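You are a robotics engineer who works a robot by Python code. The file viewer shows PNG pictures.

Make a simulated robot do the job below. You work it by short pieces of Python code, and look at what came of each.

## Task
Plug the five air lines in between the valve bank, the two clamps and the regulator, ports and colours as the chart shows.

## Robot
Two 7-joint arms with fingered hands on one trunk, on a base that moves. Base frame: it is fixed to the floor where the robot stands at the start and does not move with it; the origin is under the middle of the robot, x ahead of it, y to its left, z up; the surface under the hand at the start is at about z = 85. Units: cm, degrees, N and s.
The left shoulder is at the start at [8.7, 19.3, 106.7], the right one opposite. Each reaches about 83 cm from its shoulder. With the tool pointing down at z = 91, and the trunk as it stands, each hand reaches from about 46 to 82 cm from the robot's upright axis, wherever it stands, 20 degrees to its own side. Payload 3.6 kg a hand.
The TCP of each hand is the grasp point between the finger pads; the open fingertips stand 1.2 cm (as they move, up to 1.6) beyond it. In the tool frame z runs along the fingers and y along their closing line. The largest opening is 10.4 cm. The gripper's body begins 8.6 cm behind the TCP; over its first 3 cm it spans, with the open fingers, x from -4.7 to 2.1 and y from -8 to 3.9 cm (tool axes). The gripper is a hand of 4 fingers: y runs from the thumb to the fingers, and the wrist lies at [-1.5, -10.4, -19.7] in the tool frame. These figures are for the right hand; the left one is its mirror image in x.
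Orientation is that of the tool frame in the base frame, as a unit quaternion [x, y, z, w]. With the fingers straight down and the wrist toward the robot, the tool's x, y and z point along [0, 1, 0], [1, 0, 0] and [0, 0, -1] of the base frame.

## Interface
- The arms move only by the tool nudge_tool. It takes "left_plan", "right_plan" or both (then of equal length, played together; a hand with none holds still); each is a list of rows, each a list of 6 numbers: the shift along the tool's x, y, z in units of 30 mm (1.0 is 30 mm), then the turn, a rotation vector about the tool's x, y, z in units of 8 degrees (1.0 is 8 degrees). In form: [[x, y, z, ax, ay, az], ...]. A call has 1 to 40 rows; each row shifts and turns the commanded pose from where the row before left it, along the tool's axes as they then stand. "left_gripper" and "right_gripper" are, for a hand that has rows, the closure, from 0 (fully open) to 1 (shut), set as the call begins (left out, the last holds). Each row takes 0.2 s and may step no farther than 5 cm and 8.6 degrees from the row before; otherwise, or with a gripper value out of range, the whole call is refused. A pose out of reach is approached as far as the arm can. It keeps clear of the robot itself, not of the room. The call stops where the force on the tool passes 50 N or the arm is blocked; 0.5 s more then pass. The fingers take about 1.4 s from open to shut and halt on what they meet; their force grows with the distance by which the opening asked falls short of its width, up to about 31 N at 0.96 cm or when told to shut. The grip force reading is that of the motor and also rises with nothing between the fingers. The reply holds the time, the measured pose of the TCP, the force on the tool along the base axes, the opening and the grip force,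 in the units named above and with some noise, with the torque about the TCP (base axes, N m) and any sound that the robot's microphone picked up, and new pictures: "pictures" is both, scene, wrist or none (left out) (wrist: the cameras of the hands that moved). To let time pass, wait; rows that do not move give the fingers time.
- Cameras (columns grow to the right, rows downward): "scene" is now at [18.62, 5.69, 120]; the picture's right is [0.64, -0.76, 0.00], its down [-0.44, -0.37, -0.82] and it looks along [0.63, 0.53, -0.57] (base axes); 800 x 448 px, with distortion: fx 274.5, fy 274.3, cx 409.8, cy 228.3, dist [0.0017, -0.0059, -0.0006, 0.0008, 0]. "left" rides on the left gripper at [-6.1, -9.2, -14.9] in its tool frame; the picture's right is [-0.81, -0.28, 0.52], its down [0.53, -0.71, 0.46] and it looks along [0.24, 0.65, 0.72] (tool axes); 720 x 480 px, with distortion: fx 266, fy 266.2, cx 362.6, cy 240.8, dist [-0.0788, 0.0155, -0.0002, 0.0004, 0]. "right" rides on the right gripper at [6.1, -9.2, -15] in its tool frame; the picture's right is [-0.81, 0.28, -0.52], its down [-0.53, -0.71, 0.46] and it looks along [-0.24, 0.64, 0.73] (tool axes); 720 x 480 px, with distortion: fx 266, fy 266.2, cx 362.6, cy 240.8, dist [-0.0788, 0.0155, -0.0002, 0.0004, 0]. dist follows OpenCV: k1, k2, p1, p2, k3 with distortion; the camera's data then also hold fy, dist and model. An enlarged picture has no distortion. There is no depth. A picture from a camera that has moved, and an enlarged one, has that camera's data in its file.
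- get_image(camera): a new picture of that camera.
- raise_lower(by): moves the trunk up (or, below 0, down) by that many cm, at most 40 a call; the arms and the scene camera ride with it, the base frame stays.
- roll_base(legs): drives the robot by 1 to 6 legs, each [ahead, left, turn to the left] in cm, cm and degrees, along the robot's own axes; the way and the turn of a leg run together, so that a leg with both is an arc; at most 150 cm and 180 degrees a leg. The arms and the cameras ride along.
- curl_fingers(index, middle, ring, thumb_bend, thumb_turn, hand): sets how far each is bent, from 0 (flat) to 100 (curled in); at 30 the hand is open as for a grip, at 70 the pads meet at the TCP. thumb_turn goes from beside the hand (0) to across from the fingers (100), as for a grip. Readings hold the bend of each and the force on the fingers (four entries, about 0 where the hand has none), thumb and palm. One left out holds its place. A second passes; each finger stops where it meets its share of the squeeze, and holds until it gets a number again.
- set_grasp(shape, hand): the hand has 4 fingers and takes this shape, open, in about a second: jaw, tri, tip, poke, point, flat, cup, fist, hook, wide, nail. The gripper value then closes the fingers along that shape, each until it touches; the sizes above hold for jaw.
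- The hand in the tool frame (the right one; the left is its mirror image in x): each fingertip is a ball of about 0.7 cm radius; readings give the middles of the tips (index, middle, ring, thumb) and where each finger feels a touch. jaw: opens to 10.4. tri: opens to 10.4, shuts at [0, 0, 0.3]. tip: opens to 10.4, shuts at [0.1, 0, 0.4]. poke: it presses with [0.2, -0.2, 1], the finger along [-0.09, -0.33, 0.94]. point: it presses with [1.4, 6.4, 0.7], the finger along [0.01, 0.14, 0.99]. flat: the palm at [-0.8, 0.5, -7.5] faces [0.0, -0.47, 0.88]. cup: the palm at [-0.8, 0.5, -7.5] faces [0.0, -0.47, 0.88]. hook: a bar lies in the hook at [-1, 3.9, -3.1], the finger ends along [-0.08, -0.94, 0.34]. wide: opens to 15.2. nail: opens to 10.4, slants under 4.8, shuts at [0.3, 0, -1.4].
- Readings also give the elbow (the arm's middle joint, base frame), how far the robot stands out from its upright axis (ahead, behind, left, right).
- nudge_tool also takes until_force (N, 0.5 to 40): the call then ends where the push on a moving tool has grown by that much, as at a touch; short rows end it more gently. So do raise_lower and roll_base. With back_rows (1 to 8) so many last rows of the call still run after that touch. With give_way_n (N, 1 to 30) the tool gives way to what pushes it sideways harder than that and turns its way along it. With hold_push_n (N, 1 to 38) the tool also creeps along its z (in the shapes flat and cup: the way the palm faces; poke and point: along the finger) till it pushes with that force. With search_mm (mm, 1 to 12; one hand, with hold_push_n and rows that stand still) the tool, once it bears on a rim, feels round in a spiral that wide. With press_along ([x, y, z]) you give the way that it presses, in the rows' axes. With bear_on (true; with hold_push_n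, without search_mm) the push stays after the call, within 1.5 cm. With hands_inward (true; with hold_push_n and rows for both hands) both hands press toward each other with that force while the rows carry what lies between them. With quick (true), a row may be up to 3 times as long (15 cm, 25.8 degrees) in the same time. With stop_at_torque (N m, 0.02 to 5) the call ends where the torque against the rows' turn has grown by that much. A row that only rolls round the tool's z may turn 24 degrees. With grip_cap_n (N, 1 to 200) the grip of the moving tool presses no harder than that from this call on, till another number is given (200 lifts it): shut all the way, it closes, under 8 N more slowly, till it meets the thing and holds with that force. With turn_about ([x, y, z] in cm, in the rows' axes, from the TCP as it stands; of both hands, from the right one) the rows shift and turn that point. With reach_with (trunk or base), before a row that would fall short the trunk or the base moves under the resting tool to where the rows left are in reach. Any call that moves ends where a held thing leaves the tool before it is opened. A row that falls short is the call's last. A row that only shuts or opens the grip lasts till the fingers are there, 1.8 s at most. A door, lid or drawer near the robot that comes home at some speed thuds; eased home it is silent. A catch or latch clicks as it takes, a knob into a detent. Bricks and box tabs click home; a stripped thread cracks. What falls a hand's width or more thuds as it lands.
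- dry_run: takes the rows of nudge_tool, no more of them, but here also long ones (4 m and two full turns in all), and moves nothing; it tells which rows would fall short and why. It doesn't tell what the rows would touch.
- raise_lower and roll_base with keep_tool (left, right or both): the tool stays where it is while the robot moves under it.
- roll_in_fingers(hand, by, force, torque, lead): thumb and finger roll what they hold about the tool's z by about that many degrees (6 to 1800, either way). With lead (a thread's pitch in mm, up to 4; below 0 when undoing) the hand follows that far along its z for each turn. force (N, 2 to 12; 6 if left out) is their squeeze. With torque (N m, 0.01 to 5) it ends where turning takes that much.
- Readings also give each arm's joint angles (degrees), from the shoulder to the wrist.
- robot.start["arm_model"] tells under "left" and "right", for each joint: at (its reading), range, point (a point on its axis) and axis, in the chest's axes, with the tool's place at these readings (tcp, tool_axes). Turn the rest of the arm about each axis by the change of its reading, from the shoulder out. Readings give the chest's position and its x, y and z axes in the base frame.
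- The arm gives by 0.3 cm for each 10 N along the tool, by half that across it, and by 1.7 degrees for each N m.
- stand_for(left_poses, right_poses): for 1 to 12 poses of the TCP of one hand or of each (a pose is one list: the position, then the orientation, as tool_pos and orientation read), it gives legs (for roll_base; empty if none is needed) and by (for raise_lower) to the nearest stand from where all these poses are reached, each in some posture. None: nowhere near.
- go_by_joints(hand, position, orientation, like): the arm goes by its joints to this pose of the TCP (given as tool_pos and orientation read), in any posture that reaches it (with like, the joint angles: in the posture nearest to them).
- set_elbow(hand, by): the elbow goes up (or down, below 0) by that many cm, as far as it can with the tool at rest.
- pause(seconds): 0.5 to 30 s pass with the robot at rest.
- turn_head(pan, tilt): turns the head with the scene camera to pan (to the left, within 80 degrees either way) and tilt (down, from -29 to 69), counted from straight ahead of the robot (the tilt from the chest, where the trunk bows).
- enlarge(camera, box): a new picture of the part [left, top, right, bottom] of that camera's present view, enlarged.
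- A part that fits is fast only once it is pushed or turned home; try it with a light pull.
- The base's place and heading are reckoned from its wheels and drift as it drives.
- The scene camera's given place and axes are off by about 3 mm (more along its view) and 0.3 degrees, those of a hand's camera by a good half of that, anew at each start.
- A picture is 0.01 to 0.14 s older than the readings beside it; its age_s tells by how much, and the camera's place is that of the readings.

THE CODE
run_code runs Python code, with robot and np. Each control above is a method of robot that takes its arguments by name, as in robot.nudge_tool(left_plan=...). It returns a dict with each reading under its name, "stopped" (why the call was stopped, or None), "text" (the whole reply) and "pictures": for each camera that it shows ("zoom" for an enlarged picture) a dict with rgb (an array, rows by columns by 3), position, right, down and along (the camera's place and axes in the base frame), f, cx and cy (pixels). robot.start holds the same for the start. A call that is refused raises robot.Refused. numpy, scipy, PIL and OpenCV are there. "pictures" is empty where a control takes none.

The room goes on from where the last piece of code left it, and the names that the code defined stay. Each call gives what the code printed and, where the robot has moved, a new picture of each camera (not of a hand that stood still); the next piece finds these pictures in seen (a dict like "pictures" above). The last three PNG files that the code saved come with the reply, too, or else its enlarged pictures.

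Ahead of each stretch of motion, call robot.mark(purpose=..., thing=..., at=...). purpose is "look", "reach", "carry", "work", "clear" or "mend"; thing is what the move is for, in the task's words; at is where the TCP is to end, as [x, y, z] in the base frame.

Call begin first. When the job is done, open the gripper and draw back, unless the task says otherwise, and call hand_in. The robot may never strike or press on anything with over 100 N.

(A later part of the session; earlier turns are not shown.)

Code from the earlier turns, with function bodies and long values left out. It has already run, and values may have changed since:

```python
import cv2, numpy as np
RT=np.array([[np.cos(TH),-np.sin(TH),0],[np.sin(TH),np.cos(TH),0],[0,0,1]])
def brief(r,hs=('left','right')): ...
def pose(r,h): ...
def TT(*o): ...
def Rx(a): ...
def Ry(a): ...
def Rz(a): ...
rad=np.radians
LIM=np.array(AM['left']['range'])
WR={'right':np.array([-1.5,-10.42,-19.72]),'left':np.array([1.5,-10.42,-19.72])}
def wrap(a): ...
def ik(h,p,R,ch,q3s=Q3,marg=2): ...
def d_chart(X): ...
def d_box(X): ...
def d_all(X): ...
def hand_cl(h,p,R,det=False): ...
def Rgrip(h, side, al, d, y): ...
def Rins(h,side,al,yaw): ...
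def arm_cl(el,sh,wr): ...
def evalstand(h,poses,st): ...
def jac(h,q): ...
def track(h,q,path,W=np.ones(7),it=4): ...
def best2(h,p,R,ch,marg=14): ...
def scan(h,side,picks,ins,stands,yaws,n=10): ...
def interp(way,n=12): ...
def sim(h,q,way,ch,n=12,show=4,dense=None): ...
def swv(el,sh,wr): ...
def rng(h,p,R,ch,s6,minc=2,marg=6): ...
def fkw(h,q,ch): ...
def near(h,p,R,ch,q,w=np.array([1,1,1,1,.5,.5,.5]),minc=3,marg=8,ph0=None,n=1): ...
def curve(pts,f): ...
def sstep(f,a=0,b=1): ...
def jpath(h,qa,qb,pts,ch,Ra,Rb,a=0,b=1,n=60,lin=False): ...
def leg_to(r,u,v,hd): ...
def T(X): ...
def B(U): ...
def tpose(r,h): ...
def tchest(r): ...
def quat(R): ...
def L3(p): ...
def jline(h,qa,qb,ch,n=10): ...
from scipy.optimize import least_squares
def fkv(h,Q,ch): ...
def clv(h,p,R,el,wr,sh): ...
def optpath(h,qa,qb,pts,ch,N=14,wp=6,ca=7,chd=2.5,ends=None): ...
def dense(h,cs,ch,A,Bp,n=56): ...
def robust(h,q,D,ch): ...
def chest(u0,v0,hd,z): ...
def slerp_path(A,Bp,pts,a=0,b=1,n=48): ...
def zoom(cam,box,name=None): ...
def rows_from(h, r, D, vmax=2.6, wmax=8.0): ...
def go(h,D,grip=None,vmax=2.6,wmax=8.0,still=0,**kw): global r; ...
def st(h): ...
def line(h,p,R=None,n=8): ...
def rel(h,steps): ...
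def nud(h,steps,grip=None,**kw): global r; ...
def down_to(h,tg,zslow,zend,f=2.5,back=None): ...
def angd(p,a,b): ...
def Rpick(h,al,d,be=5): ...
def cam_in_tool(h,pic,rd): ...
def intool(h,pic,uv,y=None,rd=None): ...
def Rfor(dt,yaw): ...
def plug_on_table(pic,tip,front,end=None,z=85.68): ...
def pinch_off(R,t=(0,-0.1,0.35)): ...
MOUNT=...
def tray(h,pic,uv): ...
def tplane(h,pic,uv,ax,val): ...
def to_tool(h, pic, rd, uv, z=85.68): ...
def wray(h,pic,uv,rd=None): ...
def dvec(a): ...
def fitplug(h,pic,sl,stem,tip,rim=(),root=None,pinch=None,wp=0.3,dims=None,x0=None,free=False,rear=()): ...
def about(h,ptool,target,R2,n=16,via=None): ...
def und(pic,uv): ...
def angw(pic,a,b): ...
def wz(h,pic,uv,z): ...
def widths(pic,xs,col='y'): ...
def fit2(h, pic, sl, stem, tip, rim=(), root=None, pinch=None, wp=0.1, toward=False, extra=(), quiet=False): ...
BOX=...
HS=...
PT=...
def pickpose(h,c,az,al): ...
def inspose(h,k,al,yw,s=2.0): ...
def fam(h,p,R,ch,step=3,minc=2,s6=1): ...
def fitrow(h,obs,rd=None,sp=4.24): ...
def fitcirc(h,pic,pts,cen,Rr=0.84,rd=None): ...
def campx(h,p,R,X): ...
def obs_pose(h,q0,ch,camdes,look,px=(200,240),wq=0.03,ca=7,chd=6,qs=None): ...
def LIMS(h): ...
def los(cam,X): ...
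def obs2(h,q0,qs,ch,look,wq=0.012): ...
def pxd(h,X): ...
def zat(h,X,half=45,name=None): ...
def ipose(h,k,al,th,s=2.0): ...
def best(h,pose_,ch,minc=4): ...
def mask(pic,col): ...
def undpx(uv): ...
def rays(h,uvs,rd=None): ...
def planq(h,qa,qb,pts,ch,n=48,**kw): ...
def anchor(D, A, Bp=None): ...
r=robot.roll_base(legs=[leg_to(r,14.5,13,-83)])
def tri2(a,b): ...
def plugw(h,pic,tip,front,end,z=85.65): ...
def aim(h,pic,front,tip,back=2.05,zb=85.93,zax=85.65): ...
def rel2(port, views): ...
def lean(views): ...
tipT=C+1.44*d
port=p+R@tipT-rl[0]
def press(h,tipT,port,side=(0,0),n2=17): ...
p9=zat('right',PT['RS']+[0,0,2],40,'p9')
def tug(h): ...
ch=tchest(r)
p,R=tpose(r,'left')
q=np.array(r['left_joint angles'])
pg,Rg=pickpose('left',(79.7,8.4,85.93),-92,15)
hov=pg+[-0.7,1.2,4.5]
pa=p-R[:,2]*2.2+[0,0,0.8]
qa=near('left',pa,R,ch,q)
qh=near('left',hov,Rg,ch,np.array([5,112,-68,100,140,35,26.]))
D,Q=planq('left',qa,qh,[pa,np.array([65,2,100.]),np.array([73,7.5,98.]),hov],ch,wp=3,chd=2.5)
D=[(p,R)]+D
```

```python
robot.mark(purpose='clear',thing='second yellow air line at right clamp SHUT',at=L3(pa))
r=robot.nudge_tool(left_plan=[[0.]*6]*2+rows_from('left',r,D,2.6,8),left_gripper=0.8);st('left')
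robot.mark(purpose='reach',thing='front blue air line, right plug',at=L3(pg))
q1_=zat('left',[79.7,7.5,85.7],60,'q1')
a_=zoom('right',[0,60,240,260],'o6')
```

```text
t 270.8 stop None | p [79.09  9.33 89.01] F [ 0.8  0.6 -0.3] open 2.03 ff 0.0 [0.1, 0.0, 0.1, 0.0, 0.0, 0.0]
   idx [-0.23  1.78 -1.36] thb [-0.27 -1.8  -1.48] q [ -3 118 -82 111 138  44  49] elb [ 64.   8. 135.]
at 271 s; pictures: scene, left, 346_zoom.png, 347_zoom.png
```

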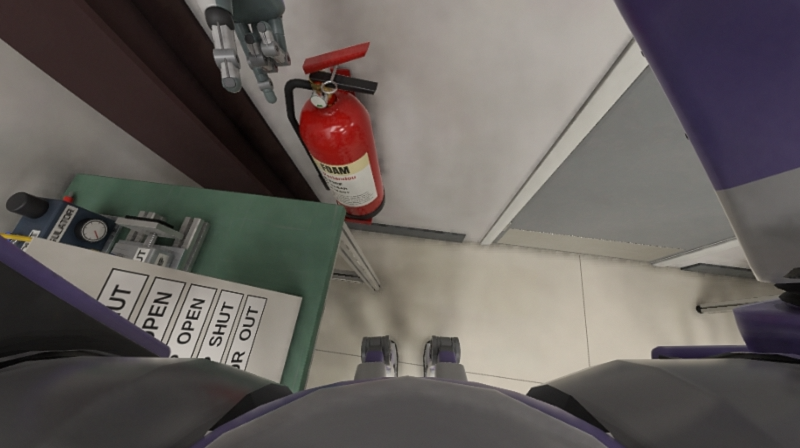

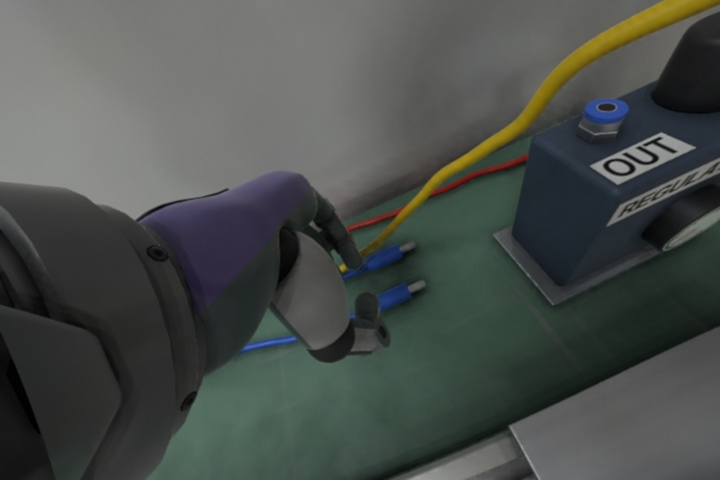

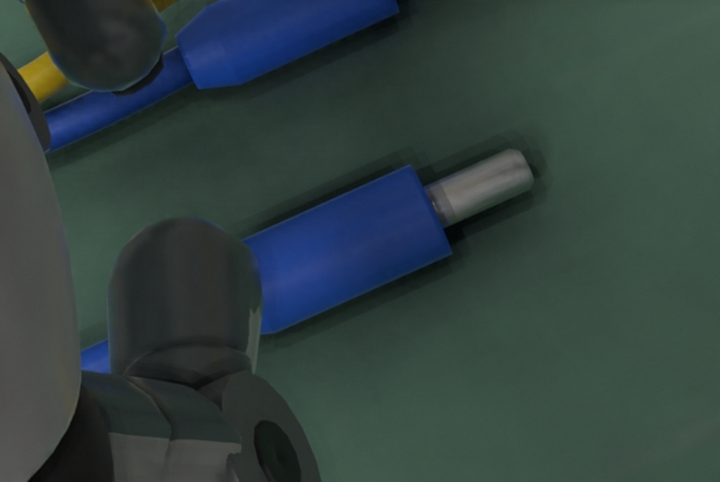

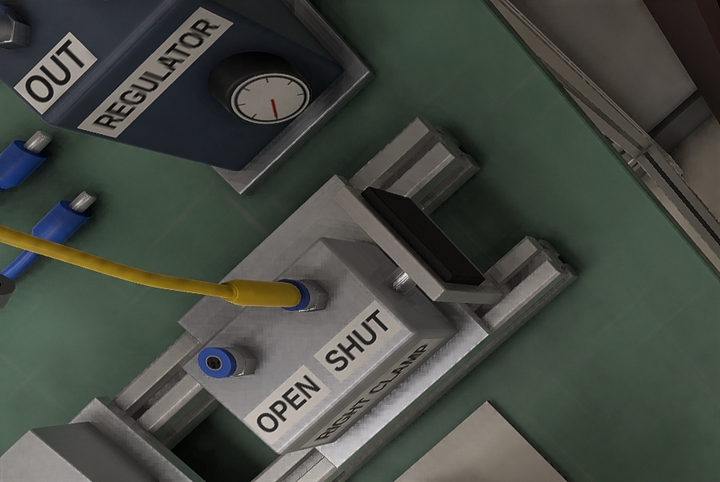

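```python
tg=aim('left',q1_,(432,210),(527,170),zb=85.9)
p,R=tpose(r,'left')
D=slerp_path(R,R,[p,tg+[0,0.1,1.8],tg],n=12)
go('left',D,vmax=1.3,still=1)
q2_=zoom('left',[310,230,430,330],'q2')
```

```text
front [79.38  6.64 85.65] az -92.0 len 1.37 TCP [79.52  8.59 84.43] shift [ 0.43 -0.74 -4.58]
t 272.5 stop None | p [79.75  8.88 84.89] F [ 1.6  1.6 16.1] open 2.27 ff 0.1 [5.6, 0.1, 0.0, 0.0, 0.0, 0.0]
   idx [-0.36  1.79 -1.49] thb [-0.27 -1.8  -1.48] q [ -4 110 -77 106 144  44  42] elb [ 65.   9. 132.]
at 273 s; pictures: scene, left, 350_zoom.png
```

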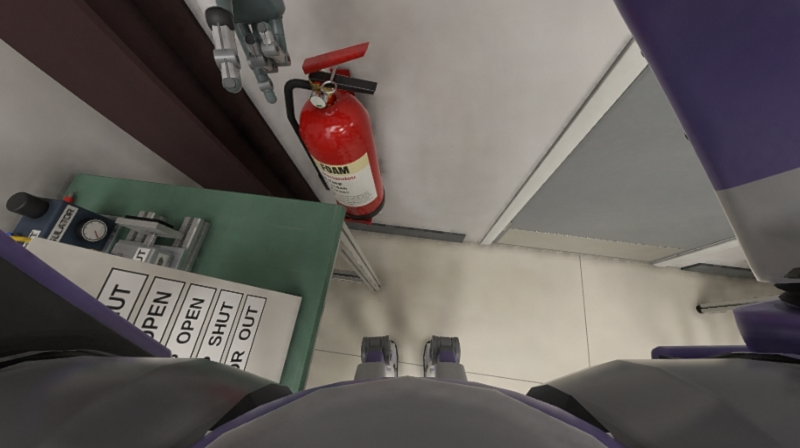

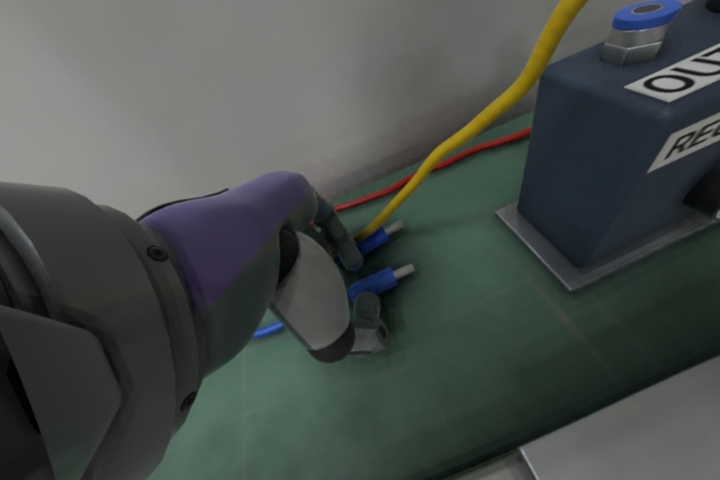

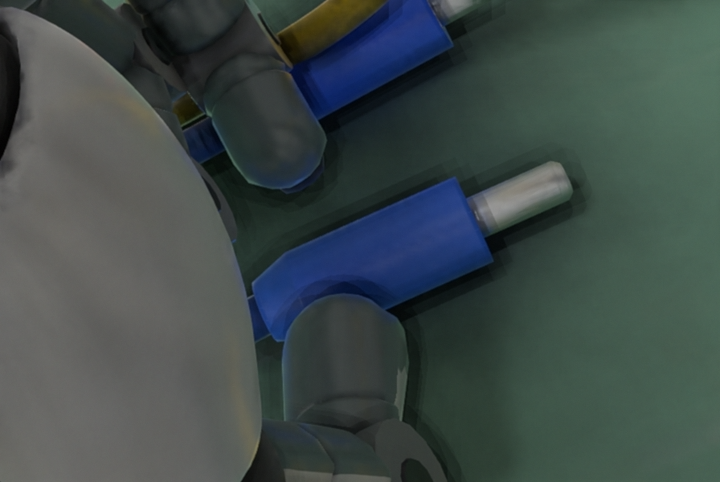

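```python
print(r['left_touch'])
tg=aim('left',q2_,(476,220),(566,180),zb=85.9)
print('B2 front',wz('left',q2_,(437,12),85.65),'B2 lower edge',wz('left',q2_,(325,120),85.65))
p,R=tpose(r,'left');print(p+R@np.array(r['left_touch'][0]), p+R@np.array(r['left_fingertips'][0]))
```

```text
[[-0.28, 3.17, -1.04], None, None, None]
front [79.3   6.83 85.65] az -90.9 len 1.34 TCP [79.45  8.77 84.43] shift [-0.31 -0.11 -0.46]
B2 front [83.33  5.74 85.65] B2 lower edge [82.3   8.02 85.65]
[82.89  8.76 86.04] [81.5   8.85 86.47]
at 273 s; pictures: none, as the robot has not moved
```

```python
p,R=tpose(r,'left')
Rg=Rpick('left',15,[np.cos(rad(-91)),np.sin(rad(-91)),0],-6);print(Rg[:,1])
c=np.array([78.95,8.85,85.9]);tg=c-Rg@np.array([-0.28,-0.08,-1.45])
robot.mark(purpose='mend',thing='front blue air line, right plug',at=L3(tg))
D=slerp_path(R,Rg,[p,p+[-0.35,-0.1,0.55],tg+[0,0,0.7]],n=8)
go('left',D,grip=0.825,vmax=0.6,wmax=3)
p,R=tpose(r,'left');d_=tg-p
nud('left',[d_/4]*4,until_force=3);print(r.get('left_touch'))
q3_=zoom('left',[310,230,430,330],'q3')
```

```text
[ 0.99 -0.02  0.1 ]
t 274.3 stop None | p [79.06  8.61 84.68] F [-0.5  0.8  4.3] open 1.98 ff 0.1 [0.1, 0.0, 0.0, 0.0, 0.1, 0.0]
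   idx [-0.27  1.97 -1.22] thb [-0.23 -1.68 -1.55] q [ -5 109 -76 108 150  50  35] elb [ 65.   9. 131.]
t 275.5 stop None | p [79.22  8.61 84.57] F [ 0.3 -1.3  4.8] open 1.86 ff 0.0 [0.1, 0.0, 0.0, 0.0, 0.1, 0.0]
   idx [-0.28  1.59 -1.44] thb [-0.23 -1.68 -1.55] q [ -5 108 -76 108 150  50  36] elb [ 65.   9. 131.]
None
at 276 s; pictures: scene, left, 354_zoom.png
```

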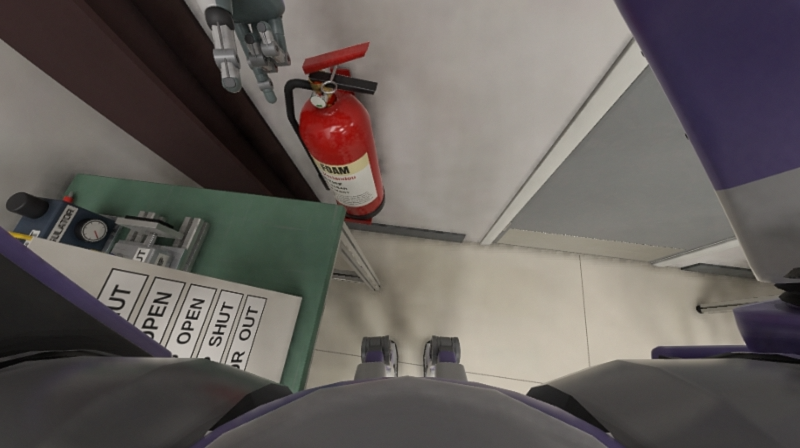

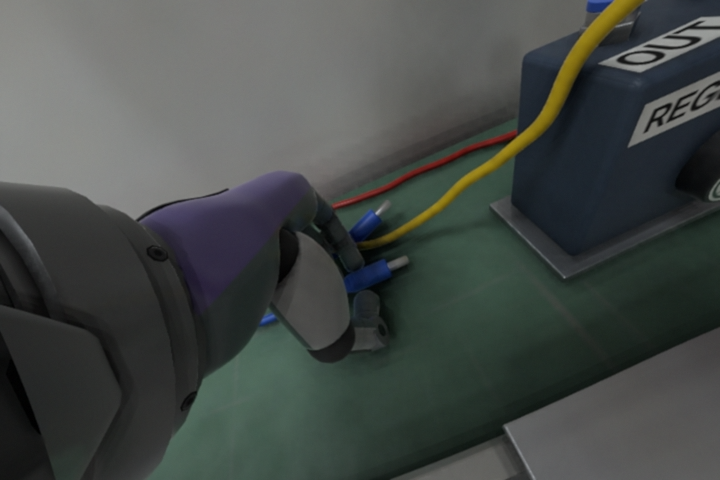

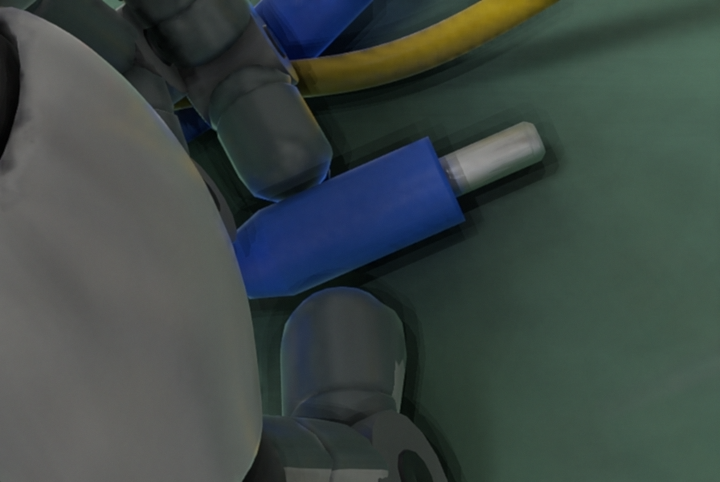

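```python
nud('left',[[0,0,0]]*5,grip=1.0,grip_cap_n=8);print(r.get('left_touch'))
q4_=zoom('left',[310,230,430,330],'q4')
tc=r.get('left_touch')
if tc and tc[0] and tc[3] and -1.45<tc[3][2]<-0.8 and r['left_finger forces'][4]>4:
    p,R=tpose(r,'left');robot.mark(purpose='carry',thing='front blue air line, right plug',at=L3(p+[-1,0,3.5]))
    nud('left',[[0,0,0.05],[0,0,0.2],[-0.1,0,0.6],[-0.3,0,1.0],[-0.4,0,1.0],[-0.2,0,0.6]],grip=1.0,grip_cap_n=20);print(r.get('left_touch'))
    q5_=zoom('left',[310,230,430,330],'q5')
```

```text
t 281.6 stop None | p [79.15  8.76 84.51] F [1.5 0.4 2.9] open 0.77 ff 7.8 [7.4, 0.0, 0.0, 0.1, 6.2, 0.1]
   idx [-0.46  0.96 -1.42] thb [-0.31 -1.31 -1.58] q [ -5 108 -76 108 150  50  36] elb [ 65.   9. 131.]
[[-0.34, 0.5, -1.24], None, None, [-0.28, -0.68, -1.44]]
t 283.2 stop None | p [78.08  8.66 87.89] F [ 0.3 -0.  -1.3] open 0.58 ff 19.9 [18.3, 0.0, 0.0, 0.1, 17.0, 0.0]
   idx [-0.41  0.85 -1.27] thb [-0.31 -1.18 -1.6 ] q [ -4 115 -78 114 148  51  38] elb [ 64.   8. 134.]
[[-0.24, 0.42, -1.07], None, None, [-0.28, -0.75, -1.18]]
at 283 s; pictures: scene, left, 357_zoom.png, 359_zoom.png
```

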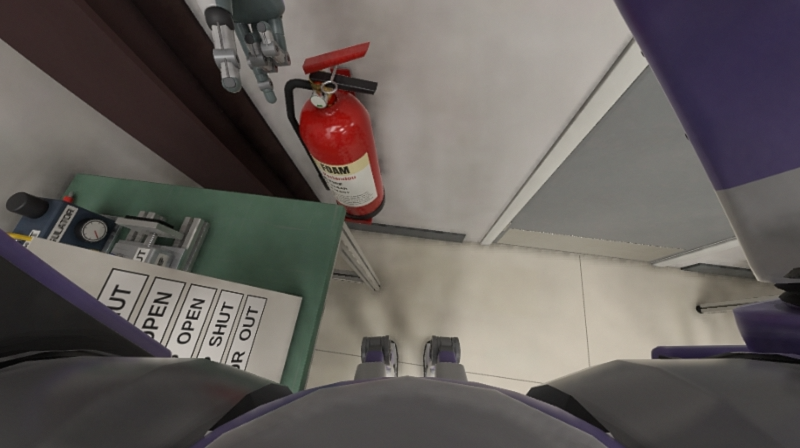

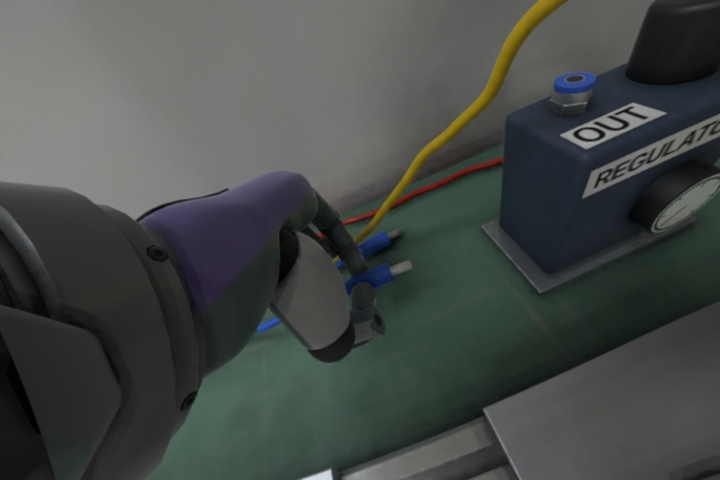

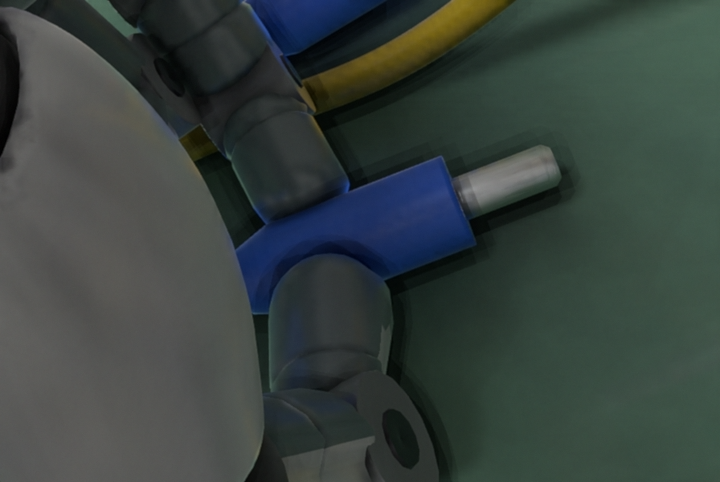

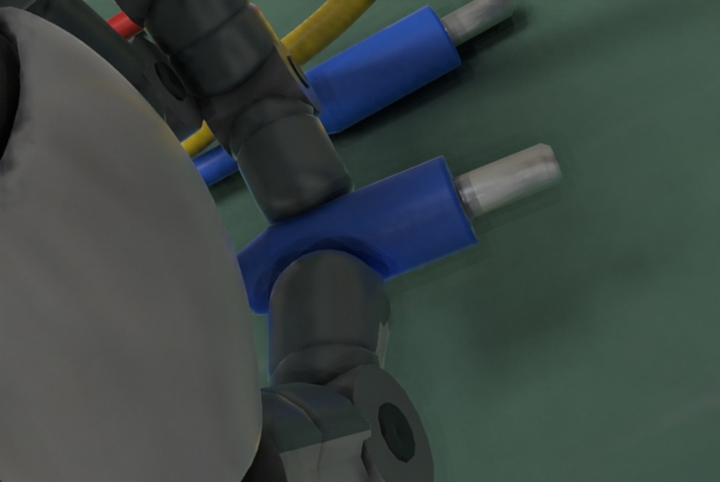

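```python
C,d=fit2('left',q5_,[(272,224),(358,190),(440,157),(388,279),(436,260),(475,243)],[(456,178),(536,145),(473,217),(556,183)],(558,161),rim=[(444,156),(478,242),(457,200)],pinch=(-0.45,0.0,-1.0),toward=True)
tipT=C+1.44*d
ch=tchest(r);p,R=tpose(r,'left');q=np.array(r['left_joint angles'])
port=np.array([62.39,-4.55,93.87])+PT['RO']-PT['RS'];R1=Rfor(d,72+90);ph=port+[0,0,1.3]-R1@tipT
for s in(1.44,0.0): print(s,np.round(hand_cl('left',port+[0,0,s]-R1@C,R1,True),1))
qh=near('left',ph,R1,ch,np.array([0,108,-72,90,35,95,-70.]));print(qh,ph)
D,Q=planq('left',q,qh,[p,np.array([75,7.5,96.]),np.array([68,4.5,101.5]),ph+[1.2,0.8,2.0],ph],ch,wp=3,chd=3);D=anchor(D,(p,R),(ph,R1))
print(np.array([np.r_[d_[0],d_[0]+d_[1]@MOUNT['left'][0],d_[0]+d_[1]@WR['left']] for d_ in D[::6]]))
robust('left',q,D+[(ph-[0,0,k],R1) for k in(1,2,2.7)],ch)
```

```text
front [-2.39  0.06 -0.58] d [-0.98 -0.06  0.21] alpha 11.9 yaw -3.4 rms 0.009 | world dir [-0.08 -1.    0.05] tip [77.88  5.07 89.13]
1.44 [7.5 8.5 8.3 9.  8.  7.3 5.6 5.6 4.5 4.2 3.6 4.4 3.1 6.4 6.  4.7 4.2]
0.0 [6.  7.  7.5 9.  6.8 6.2 4.4 4.3 3.3 3.3 2.7 3.  1.8 5.  4.6 3.5 2.8]
[ -2.6  105.55 -75.    83.06  33.15 105.25 -76.03] [62.34  0.09 98.82]
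[[ 78.08   8.66  87.89  67.64   6.82 103.1   66.41  15.43 105.71]
 [ 77.41   8.39  91.12  64.57  10.03 104.39  66.88  17.82 108.43]
 [ 76.12   7.87  94.13  63.16  14.24 105.76  67.9   19.82 111.14]
 [ 74.39   7.21  96.82  63.75  18.38 107.11  69.51  21.24 113.52]
 [ 72.12   6.24  99.18  65.94  21.29 108.08  71.54  21.81 115.21]
 [ 69.44   4.97 100.76  68.99  22.2  107.59  73.77  21.41 115.27]
 [ 66.68   3.29 101.16  72.01  20.68 104.73  75.87  19.92 112.92]
 [ 64.22   1.29 100.62  74.35  16.82 100.2   77.48  17.37 108.71]
 [ 62.34   0.09  98.82  75.81  12.36  95.38  78.41  14.84 103.72]]
  end [ -6 101 -70  79  33 104 -75] [ 66.  11. 127.] min arm 7.5 hand 1.8 maxerr [0. 0.]
  end [ -5 101 -71  79  32 104 -75] [ 66.  11. 127.] min arm 7.5 hand 1.8 maxerr [0. 0.]
  end [-27 103 -56  79  37 107 -80] [ 66.   9. 126.] min arm 7.3 hand 1.8 maxerr [0. 0.]
at 283 s; pictures: none, as the robot has not moved
```

```python
robot.mark(purpose='carry',thing='front blue air line to right clamp OPEN',at=L3(ph))
go('left',D,vmax=2.3,wmax=7,still=1);print(r.get('left_touch'))
q6_=zoom('left',[330,215,465,305],'q6')
q7_=zat('right',PT['RO']+[0,0,2],40,'q7')
```

```text
t 289.9 stop None | p [62.41  0.1  98.61] F [ 0.4  0.  -0.1] open 0.56 ff 20.1 [18.5, 0.0, 0.0, 0.1, 17.2, 0.1]
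   idx [-0.41  0.85 -1.27] thb [-0.31 -1.18 -1.6 ] q [ -2 105 -75  82  33 105 -75] elb [ 66.  10. 129.]
[[-0.35, 0.46, -1.11], None, None, [-0.31, -0.69, -1.21]]
at 290 s; pictures: scene, left, 362_zoom.png, 363_zoom.png
```

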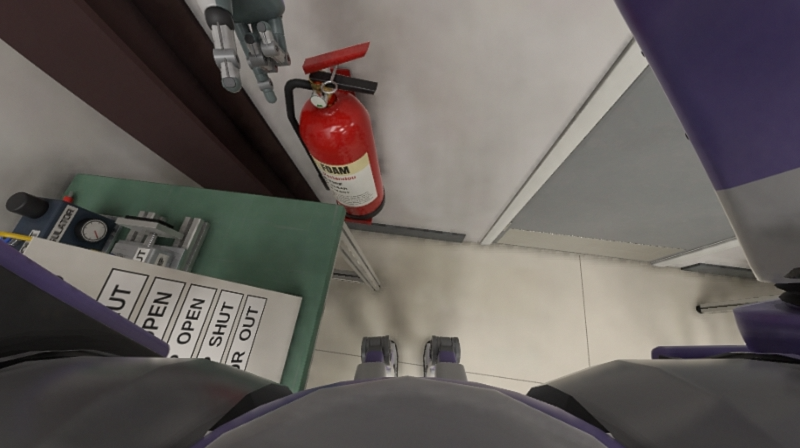

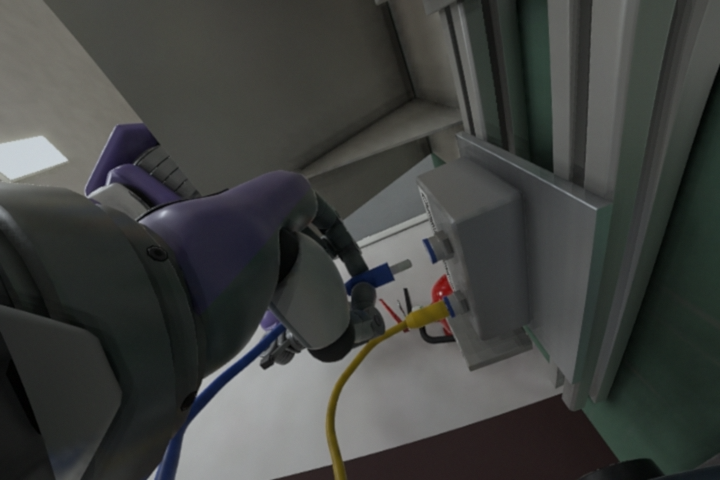

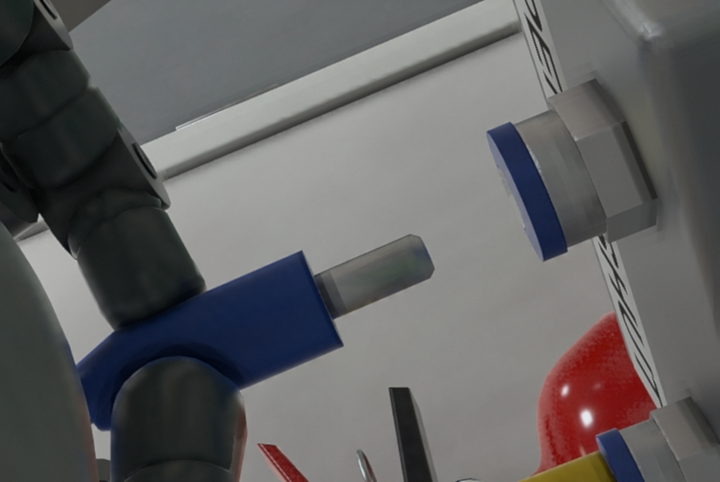

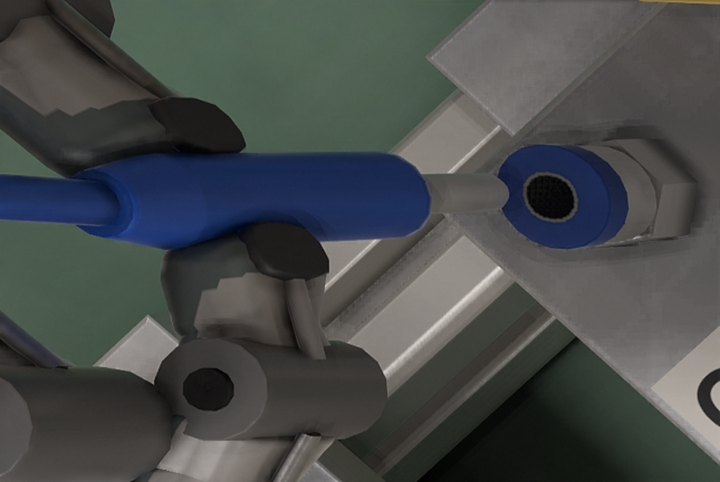

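```python
rl=rel2(PT['RO'],[('left',q6_,(514,195),[(427,254),(323,299)]),('right',q7_,(550,196),[(492,193),(391,194)])])
for tw in(True,False): C2,d2=fit2('left',q6_,[(115,330),(206,291),(298,252),(242,389),(295,367),(340,347)],[(316,275),(406,236),(336,317),(428,279)],(427,254),rim=[(302,250),(343,346),(322,299)],pinch=(-0.45,0.0,-1.0),toward=tw)
def obslean(h,pic,tip,end,tipw,L=4.7):
    # lean from the apparent length in the observer, the tip being known
    o,w=wray(h,pic,tip);X=o+w*((tipw-o)@w);o,w=wray(h,pic,end);b=(X-o)@w;e=np.linalg.norm(X-o)**2-b*b;t=b-np.sqrt(max(L*L-e,0));d=(X-(o+w*t))/L;print('obs dir',d);return d
obslean('right',q7_,(492,193),(104,203),PT['RO']+rl[0])
print('ref, seated yellow:');obslean('right',p9,(537,212),(335,208),PT['RS'],3.3)
```

```text
rel [-0.13 -0.4   1.19] miss 0.07
  rel [-0.08 -0.42  2.54] miss 0.04
front [-2.39  0.11 -0.57] d [-0.97  0.    0.26] alpha 15.1 yaw 0.1 rms 0.010 | world dir [-0.08 -0.04 -1.  ] tip [62.4   1.11 94.96]
front [-2.39  0.14 -0.52] d [-0.95  0.03  0.3 ] alpha 17.4 yaw 1.5 rms 0.012 | world dir [-0.11 -0.07 -0.99] tip [62.3   1.03 94.96]
obs dir [-0.02  0.03 -1.  ]
ref, seated yellow:
obs dir [ 0.05  0.01 -1.  ]
at 290 s; pictures: none, as the robot has not moved
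```

```python
C=np.array([-2.39,0.11,-0.57]);d=np.array([-0.97,-0.005,0.245]);d/=np.linalg.norm(d);tipT=C+1.44*d
p,R=tpose(r,'left');port=p+R@tipT-rl[0];R1=Rfor(d,163);print(port)
robot.mark(purpose='work',thing='front blue air line into right clamp OPEN',at=L3(port-R1@C))
go('left',about('left',tipT,port+[0,0,0.3],R1,6),vmax=0.6,wmax=3,still=1)
p,R=tpose(r,'left');print('tip',p+R@tipT-port)
q8_=zoom('left',[330,215,465,305],'q8')
q9_=zat('right',PT['RO']+[0,0,2],40,'q9')
```

```text
[62.54  1.53 93.77]
t 291.1 stop None | p [62.23  0.4  97.68] F [ 0.5  0.9 -0.8] open 0.56 ff 20.1 [18.5, 0.0, 0.1, 0.0, 17.1, 0.1]
   idx [-0.41  0.85 -1.27] thb [-0.31 -1.18 -1.6 ] q [ -2 107 -77  85  34 101 -78] elb [ 66.  10. 130.]
tip [-0.08 -0.01  0.3 ]
at 291 s; pictures: scene, left, 366_zoom.png, 367_zoom.png
```

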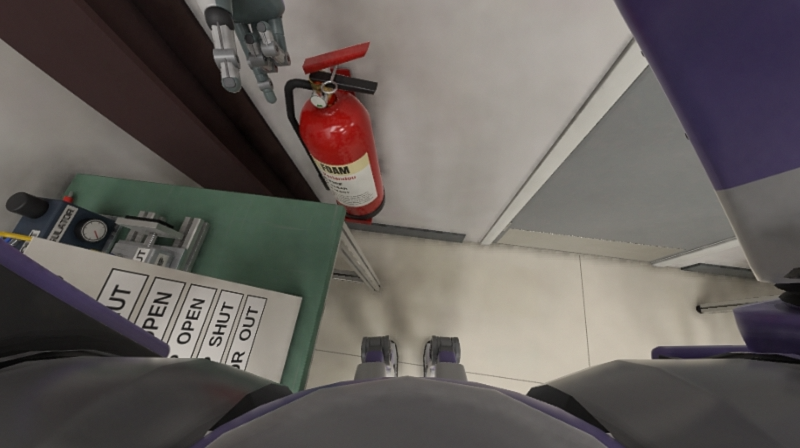

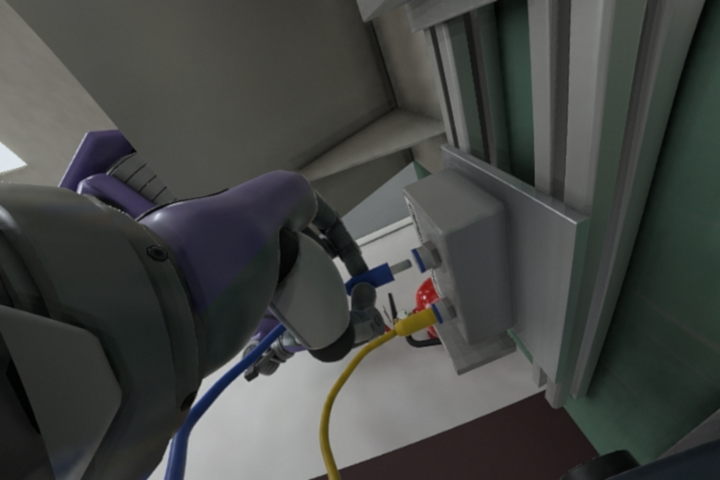

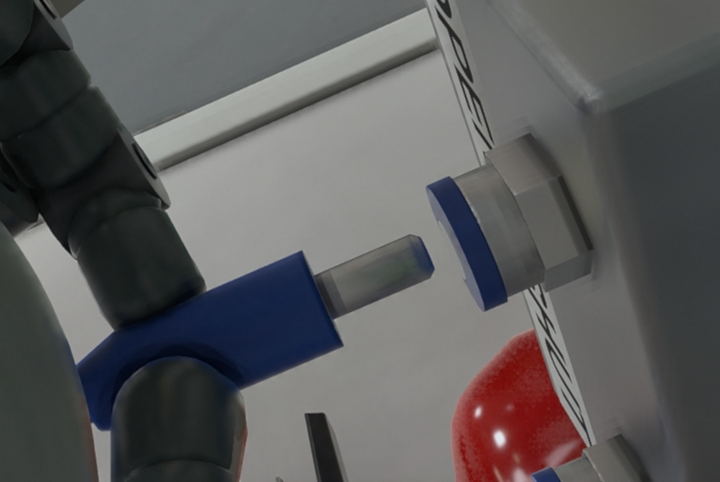

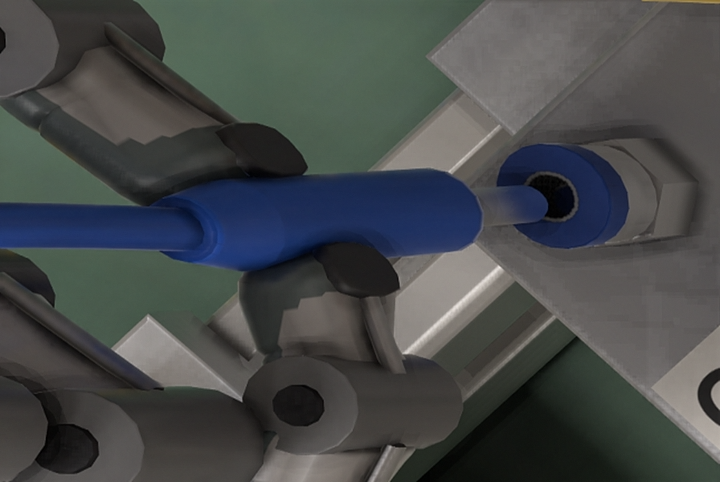

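```python
rl=rel2(PT['RO'],[('left',q8_,(455,248),[(427,254)]),('right',q9_,(550,196),[(530,204)])])
p,R=tpose(r,'left');port=p+R@tipT-rl[0]
ok=press('left',tipT,port,side=-rl[0][:2])
if ok: tug('left')
q10=zoom('left',[330,215,465,305],'q10')
a_=zoom('right',[0,60,240,260],'o7')
```

```text
rel [-0.08  0.04  0.33] miss 0.04
t 292.6 stop None | p [62.17  0.22 97.02] F [0.6 0.6 2.7] open 0.56 ff 20.0 [18.1, 0.0, 0.0, 0.1, 17.5, 0.0]
   idx [-0.41  0.85 -1.27] thb [-0.2  -1.17 -1.58] q [ -2 105 -76  84  34 100 -78] elb [ 65.  11. 129.]
depth 0.33 [-0.14 -0.13]
t 296.2 stop None | p [62.32  0.34 95.51] F [ 0.4  0.1 15.8] open 0.56 ff 20.5 [20.7, 0.0, 0.0, 0.0, 21.0, 0.0]
   idx [-0.33  1.05 -1.31] thb [ 0.03 -1.07 -1.58] q [ -2 102 -75  81  33 100 -77] elb [ 66.  11. 128.]
heard snap [[-0.17, 0.51, -1.0], None, None, [-0.1, -0.69, -1.13]]
depth 1.83 [0.01 0.  ]
t 297.1 stop None | p [62.4   0.43 95.5 ] F [-0.2  0.   1.6] open 0.53 ff 20.0 [20.2, 0.0, 0.0, 0.0, 19.4, 0.0]
   idx [-0.33  1.05 -1.31] thb [ 0.03 -1.07 -1.58] q [ -2 102 -75  82  33 100 -77] elb [ 66.  11. 127.]
t 298.5 stop stopped in row 5 (left hand): the force on the tool changed by as much as was asked; the commanded pose now lies on the row's line, as far along as the tool got | p [62.29  0.32 95.63] F [ 2.2  0.9 -1.2] open 0.51 ff 19.8 [18.2, 0.0, 0.0, 0.0, 19.7, 0.1]
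   idx [-0.33  0.86 -1.26] thb [-0.2  -1.2  -1.51] q [ -2 103 -75  82  33 100 -77] elb [ 66.  11. 128.]
heard None
at 299 s; pictures: scene, left, 373_zoom.png, 374_zoom.png
```

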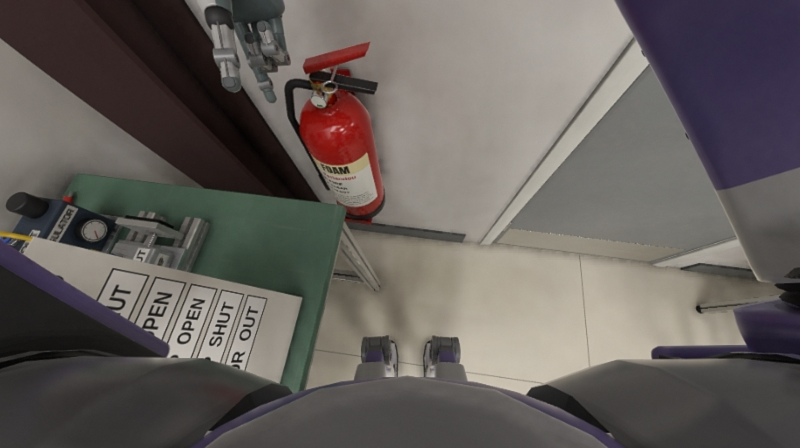

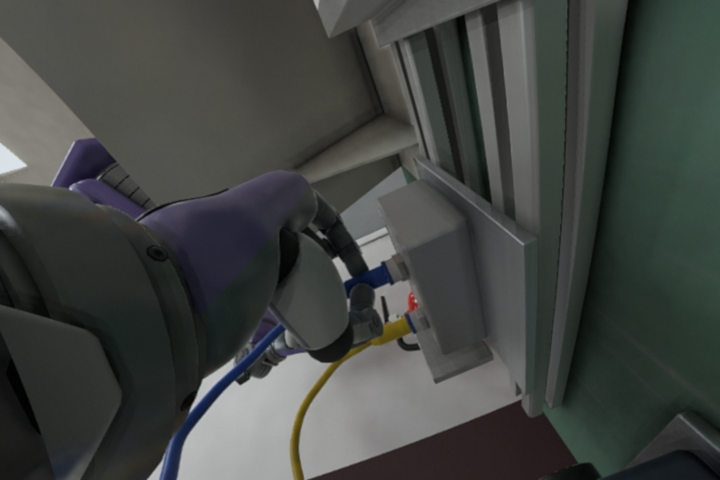

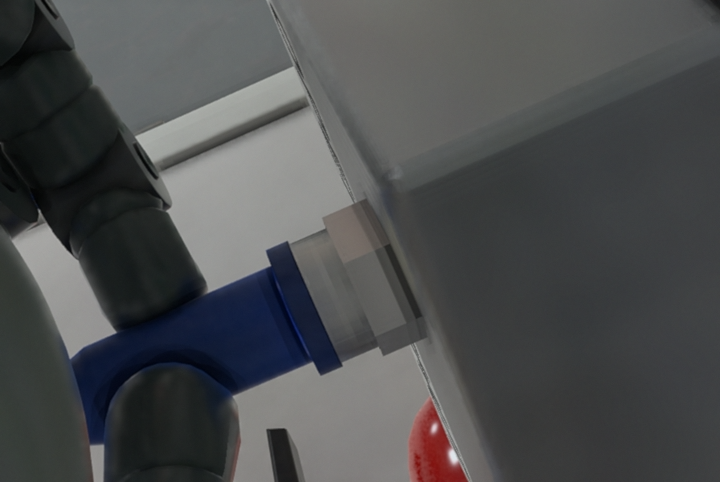

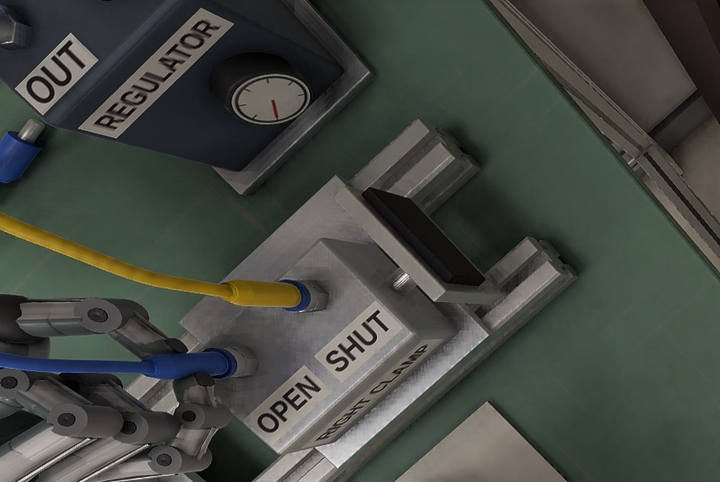

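```python
rp=robot.get_image(camera='right')['pictures']['right'];b_=robot.get_image(camera='left')['pictures']['left']
ml=np.argwhere(mask(b_,'b'))[:,::-1];mr=np.argwhere(mask(rp,'b'))[:,::-1];mr=mr[(mr[:,0]<60)&(mr[:,1]>195)&(mr[:,1]<225)]
oR_,wR_=rays('right',mr);p,R=tpose(r,'left')
for y in(332,345,360,375,390,420,450,478):
    x=ml[(ml[:,1]==y)&(ml[:,0]<300),0].mean();o,w=rays('left',[(x,y)]);w=w[0]
    t=np.linspace(5,25,200);X=o+t[:,None]*w;E=X-oR_;E/=np.linalg.norm(E,axis=1)[:,None];c=(E@wR_.T).max(1);g=c>np.cos(rad(0.2))
    wd=((ml[:,1]==y)&(ml[:,0]<300)).sum()
    print(y,round(x),wd,X[g].mean(0) if g.any() else None,'tool dir',R.T@w)
z_=zoom('left',[100,300,370,480],'z')
print(robot.start['stands out'])
```

```text
332 276 9 [ 62.91   0.85 102.25] tool dir [0.63 0.44 0.64]
345 263 9 None tool dir [0.67 0.41 0.62]
360 248 10 None tool dir [0.71 0.37 0.59]
375 232 12 None tool dir [0.75 0.34 0.56]
390 216 10 None tool dir [0.79 0.3  0.54]
420 192 10 None tool dir [0.84 0.23 0.49]
450 174 6 None tool dir [0.87 0.17 0.47]
478 168 8 None tool dir [0.88 0.11 0.47]
[49.5, 28.5, 51.8, 30.1]
at 299 s; pictures: 378_zoom.png
```

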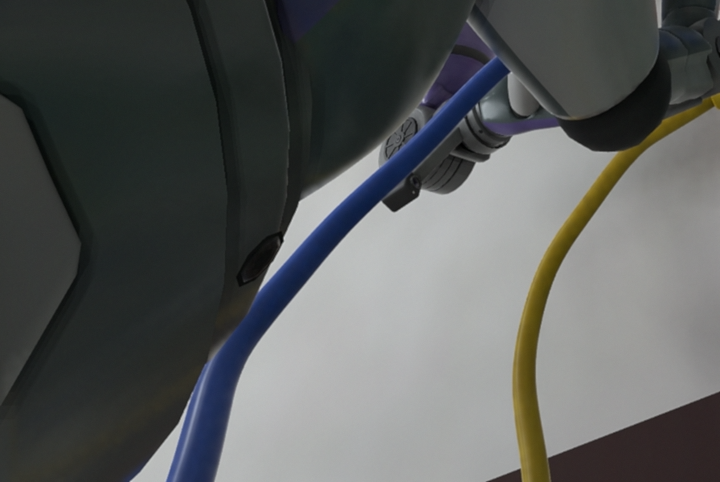

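```python
for vs in(36,42):
  chL=chest(14,vs,80,125);print('stand',vs)
  for nm,ps in(('LS-70',ipose('right','LS',14,-72)),('3+30',ipose('right','3',14,30)),('3+45',ipose('right','3',14,45)),('1+30',ipose('right','1',14,30)),('p60',pickpose('right',(77,60,86),90,15)),('p48',pickpose('right',(84,48,86),90,15))):
    for s6 in(1,-1):
        o=ik('right',*ps,chL,np.arange(-141,0,1.5),6)
        if o is None: continue
        Q,sh,wr=o;c=arm_cl(Q[:,7:],sh,wr);g=(c>6)&(Q[:,5]*s6>5)&(Q[:,1]>85)
        if g.any():
            Qg=Q[g];i=np.abs(Qg[:,0]-5).argmin();print('  ',nm,s6,g.sum(),np.round(Qg[i]).astype(int),'wr',np.round(wr),'hand %.1f'%hand_cl('right',*ps))
```

```text
stand 36
   LS-70 1 58 [  5 102 -66  81  27  94 -65  65  34 128] wr [ 78.  36. 102.] hand 1.9
   LS-70 -1 25 [   5  102  -66   81 -153  -94  115   65   34  128] wr [ 78.  36. 102.] hand 1.9
   3+30 1 45 [  5 101 -54  94 -72 100 -82  65  34 127] wr [ 72.  44. 101.] hand 0.5
   3+30 -1 45 [   5  101  -54   94  108 -100   98   65   34  127] wr [ 72.  44. 101.] hand 0.5
   3+45 1 40 [  5 101 -51 105 -85 101 -77  65  34 128] wr [ 67.  46. 101.] hand 0.6
   3+45 -1 40 [   5  101  -51  105   95 -101  103   65   34  128] wr [ 67.  46. 101.] hand 0.6
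   1+30 1 17 [-35 104  -8  88 -65 107 -79  65  39 126] wr [ 72.  52. 101.] hand 0.7
   1+30 -1 17 [ -35  104   -8   88  115 -107  101   65   39  126] wr [ 72.  52. 101.] hand 0.7
   p60 1 32 [   6   95  -33  102 -153   47  -39   65   34  125] wr [ 67.  54. 103.] hand 0.8
   p60 -1 36 [  6  95 -33 102  27 -47 141  65  34 125] wr [ 67.  54. 103.] hand 0.8
   p48 1 10 [-32 118 -42  94 156  29  43  64  43 130] wr [ 74.  42. 103.] hand 0.8
   p48 -1 44 [ -11  109  -50   94  -11  -25 -163   64   38  130] wr [ 74.  42. 103.] hand 0.8
stand 42
   LS-70 1 56 [  6 102 -78  79  27 100 -74  65  39 128] wr [ 78.  36. 102.] hand 1.9
   LS-70 -1 30 [   6  102  -78   79 -153 -100  106   65   39  128] wr [ 78.  36. 102.] hand 1.9
   3+30 1 57 [  5 104 -66  96 -72  89 -87  65  40 129] wr [ 72.  44. 101.] hand 0.5
   3+30 -1 57 [  5 104 -66  96 108 -89  93  65  40 129] wr [ 72.  44. 101.] hand 0.5
   3+45 1 54 [  5 105 -63 107 -86  89 -79  65  40 129] wr [ 67.  46. 101.] hand 0.6
   3+45 -1 54 [  5 105 -63 107  94 -89 101  65  40 129] wr [ 67.  46. 101.] hand 0.6
   1+30 1 32 [  5  99 -48  93 -73 105 -80  65  40 126] wr [ 72.  52. 101.] hand 0.7
   1+30 -1 32 [   5   99  -48   93  107 -105  100   65   40  126] wr [ 72.  52. 101.] hand 0.7
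   p60 -1 55 [  6 104 -48 107  14 -40 163  65  41 129] wr [ 67.  54. 103.] hand 0.8
   p48 1 22 [  6 107 -70  94 154  26  27  64  40 131] wr [ 74.  42. 103.] hand 0.8
   p48 -1 39 [   6  107  -70   94  -26  -26 -153   64   40  131] wr [ 74.  42. 103.] hand 0.8
at 299 s; pictures: none, as the robot has not moved
```

```python
chL=chest(14,36,80,125)
def obs3(h,qs,ch,camdes,look,zmin=117,wq=0.01):
    o,A=MOUNT[h];H=HS.copy()
    if h=='left': H[:,0]*=-1
    H=np.vstack([H,[0,2,-1,1],[0,-2,-1,1]])
    def res(q):
        p,R,el,wr,sh=fkv(h,q[None],ch);p,R=p[0],R[0]
        cam=p+R@o;w=A@(R.T@(np.array(look)-cam));w/=np.linalg.norm(w)
        wd=np.array([(180-362)/266 if h=='right' else (544-362)/266,0,1]);wd/=np.linalg.norm(wd);ang=np.degrees(np.arccos(np.clip(w@wd,-1,1)))
        zl=((p+H[:,:3]@R.T)[:,2]-H[:,3]).min()
        return np.r_[(cam-camdes)*0.3,0.5*max(0,ang-10),wq*(q-qs),2*max(0,zmin-zl),0.5*np.maximum(0,np.maximum(q-LIM[:,1]+10,LIM[:,0]+10-q))]
    s=least_squares(res,qs);q=s.x;p,R,el,wr,sh=fkv(h,q[None],ch)
    print(np.round(q),'cost %.1f'%s.cost,'tcp',np.round(p[0]),'cam',np.round(p[0]+R[0]@o),'el',np.round(el[0]),[np.round(campx(h,p[0],R[0],PT[k])[0]) for k in('3','1','LS')]);return q
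QO=[obs3('left',np.array(qs,float),chL,np.array([45,58,130.]),PT['1']) for qs in([141,-10,-93,85,-96,59,-129],[121,-10,-90,64,-68,94,-115],[127,-10,-97,87,-44,78,-50],[100,0,-60,80,-90,100,-100])]
ql=np.array(r['left_joint angles']);qr=np.array(r['right_joint angles']);ch=tchest(r)
qa=near('left',np.array([64,6,110.]),Rins('left',1,25,165),ch,ql);print(qa)
jline('left',qa,QO[0],ch)
```

```text
[ 129.  -13.  -88.   79.  -79.   47. -149.] cost 0.6 tcp [ 52.  62. 117.] cam [ 42.  58. 132.] el [ 11.  70. 134.] [array([677., 265.]), array([605., 280.]), array([486., 292.])]
[137. -13. -89.  90. -25.  77. -42.] cost 0.5 tcp [ 39.  44. 120.] cam [ 45.  58. 131.] el [ 10.  68. 138.] [array([570., 237.]), array([588., 190.]), array([663.,  56.])]
[135. -13. -87.  92. -27.  73. -36.] cost 0.0 tcp [ 40.  43. 121.] cam [ 45.  58. 130.] el [ 10.  69. 137.] [array([546., 229.]), array([568., 184.]), array([655.,  54.])]
[127. -13. -81.  91. -37.  81. -33.] cost 0.5 tcp [ 39.  44. 121.] cam [ 44.  59. 131.] el [ 10.  70. 133.] [array([560., 232.]), array([577., 186.]), array([650.,  55.])]
[ 19.09 128.03 -99.    93.02  25.36 106.02 -67.54]
0.0 [ 64.   6. 110.] [ 19 128 -99  93  25 106 -68] [ 61.  13. 141.] arm 11.8 hand 8.9
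0.1 [ 59.2   4.3 102.5] [ 30 114 -98  92  15 100 -76] [ 64.  15. 134.] arm 10.7 hand 8.0
0.2 [53.1  0.2 96.8] [ 41 100 -97  90   5  94 -84] [ 65.  14. 126.] arm 7.4 hand 1.4
0.3 [46.1 -5.5 93.3] [ 52  86 -96  89  -6  88 -92] [ 65.  11. 120.] arm 1.0 hand -3.6
0.4 [ 38.5 -11.9  92.1] [  63   71  -95   88  -16   82 -100] [ 64.   5. 115.] arm -3.5 hand -3.4
0.5 [ 30.4 -18.3  93.2] [  74   57  -94   86  -27   76 -108] [ 61.  -3. 113.] arm -1.5 hand 1.2
0.6 [ 22.  -23.9  96.3] [  85   43  -93   85  -37   70 -116] [ 56. -10. 113.] arm -1.7 hand 6.9
0.7 [ 13.2 -27.9 101.1] [  96   29  -92   83  -48   64 -124] [ 50. -16. 117.] arm 3.7 hand 21.6
0.8 [  4.  -29.7 106.9] [ 107   15  -91   82  -58   59 -133] [ 43. -20. 122.] arm 9.9 hand 41.1
0.9 [ -5.4 -28.6 112.6] [ 118    1  -89   81  -68   53 -141] [ 36. -22. 128.] arm 14.4 hand 45.4
1.0 [-14.5 -24.2 117.1] [ 129  -13  -88   79  -79   47 -149] [ 28. -20. 134.] arm 17.2 hand 45.4
at 299 s; pictures: none, as the robot has not moved
```

```python
BOX0=BOX.copy()
BOX=np.vstack([BOX0,[62,95,-60,-33,0,250],[-100,95,-70,-47.5,0,250],[27,47,-47,-30,0,106]])
def body(h,Q,ch):
    p,R,el,wr,sh=fkv(h,Q,ch);H=HS.copy()
    if h=='left': H[:,0]*=-1
    X=p[:,None]+np.einsum('nij,kj->nki',R,H[:,:3]);t=np.linspace(0,1,6)[None,:,None]
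    A=sh+(el-sh)[:,None]*(0.3+0.7*t);F=el[:,None]+(wr-el)[:,None]*t
    return np.concatenate([X,A,F,p[:,None]],1),np.r_[H[:,3],[6.5]*6,[5.5]*6,3]
def armgap(Ql,Qr,ch):
    (A,ra),(B_,rb)=body('left',Ql,ch),body('right',Qr,ch)
    return (np.linalg.norm(A[:,:,None]-B_[:,None],axis=-1)-ra[:,None]-rb[None]).min((1,2))
qtl=np.array([128,12,-72,95,-20,75,-50.]);qtr=np.array([112,32,-80,100,-95,70,-90.])
for h,q_ in(('left',qtl),('right',qtr)):
    p_,R_,el,wr,sh=fkv(h,q_[None],ch);X,rr=body(h,q_[None],ch);print(h,p_,el,wr,'zmin',(X[0,:,2]-rr).min(),'rmax',(np.hypot(X[0,:,0]-14.5,X[0,:,1]-12.2)+rr).max())
print(armgap(qtl[None],qtr[None],ch))
```

```text
left [[  0.87 -10.58 136.65]] [[ 41.64 -19.2  134.43]] [[ 15.36 -25.52 144.8 ]] zmin 120.81023798406576 rmax 48.00492552286403
right [[ 24.33 -37.06 112.27]] [[-14.52 -24.47 125.47]] [[ 12.1  -34.51 130.8 ]] zmin 109.26644102669101 rmax 56.439989147605054
[5.86]
at 299 s; pictures: none, as the robot has not moved
```

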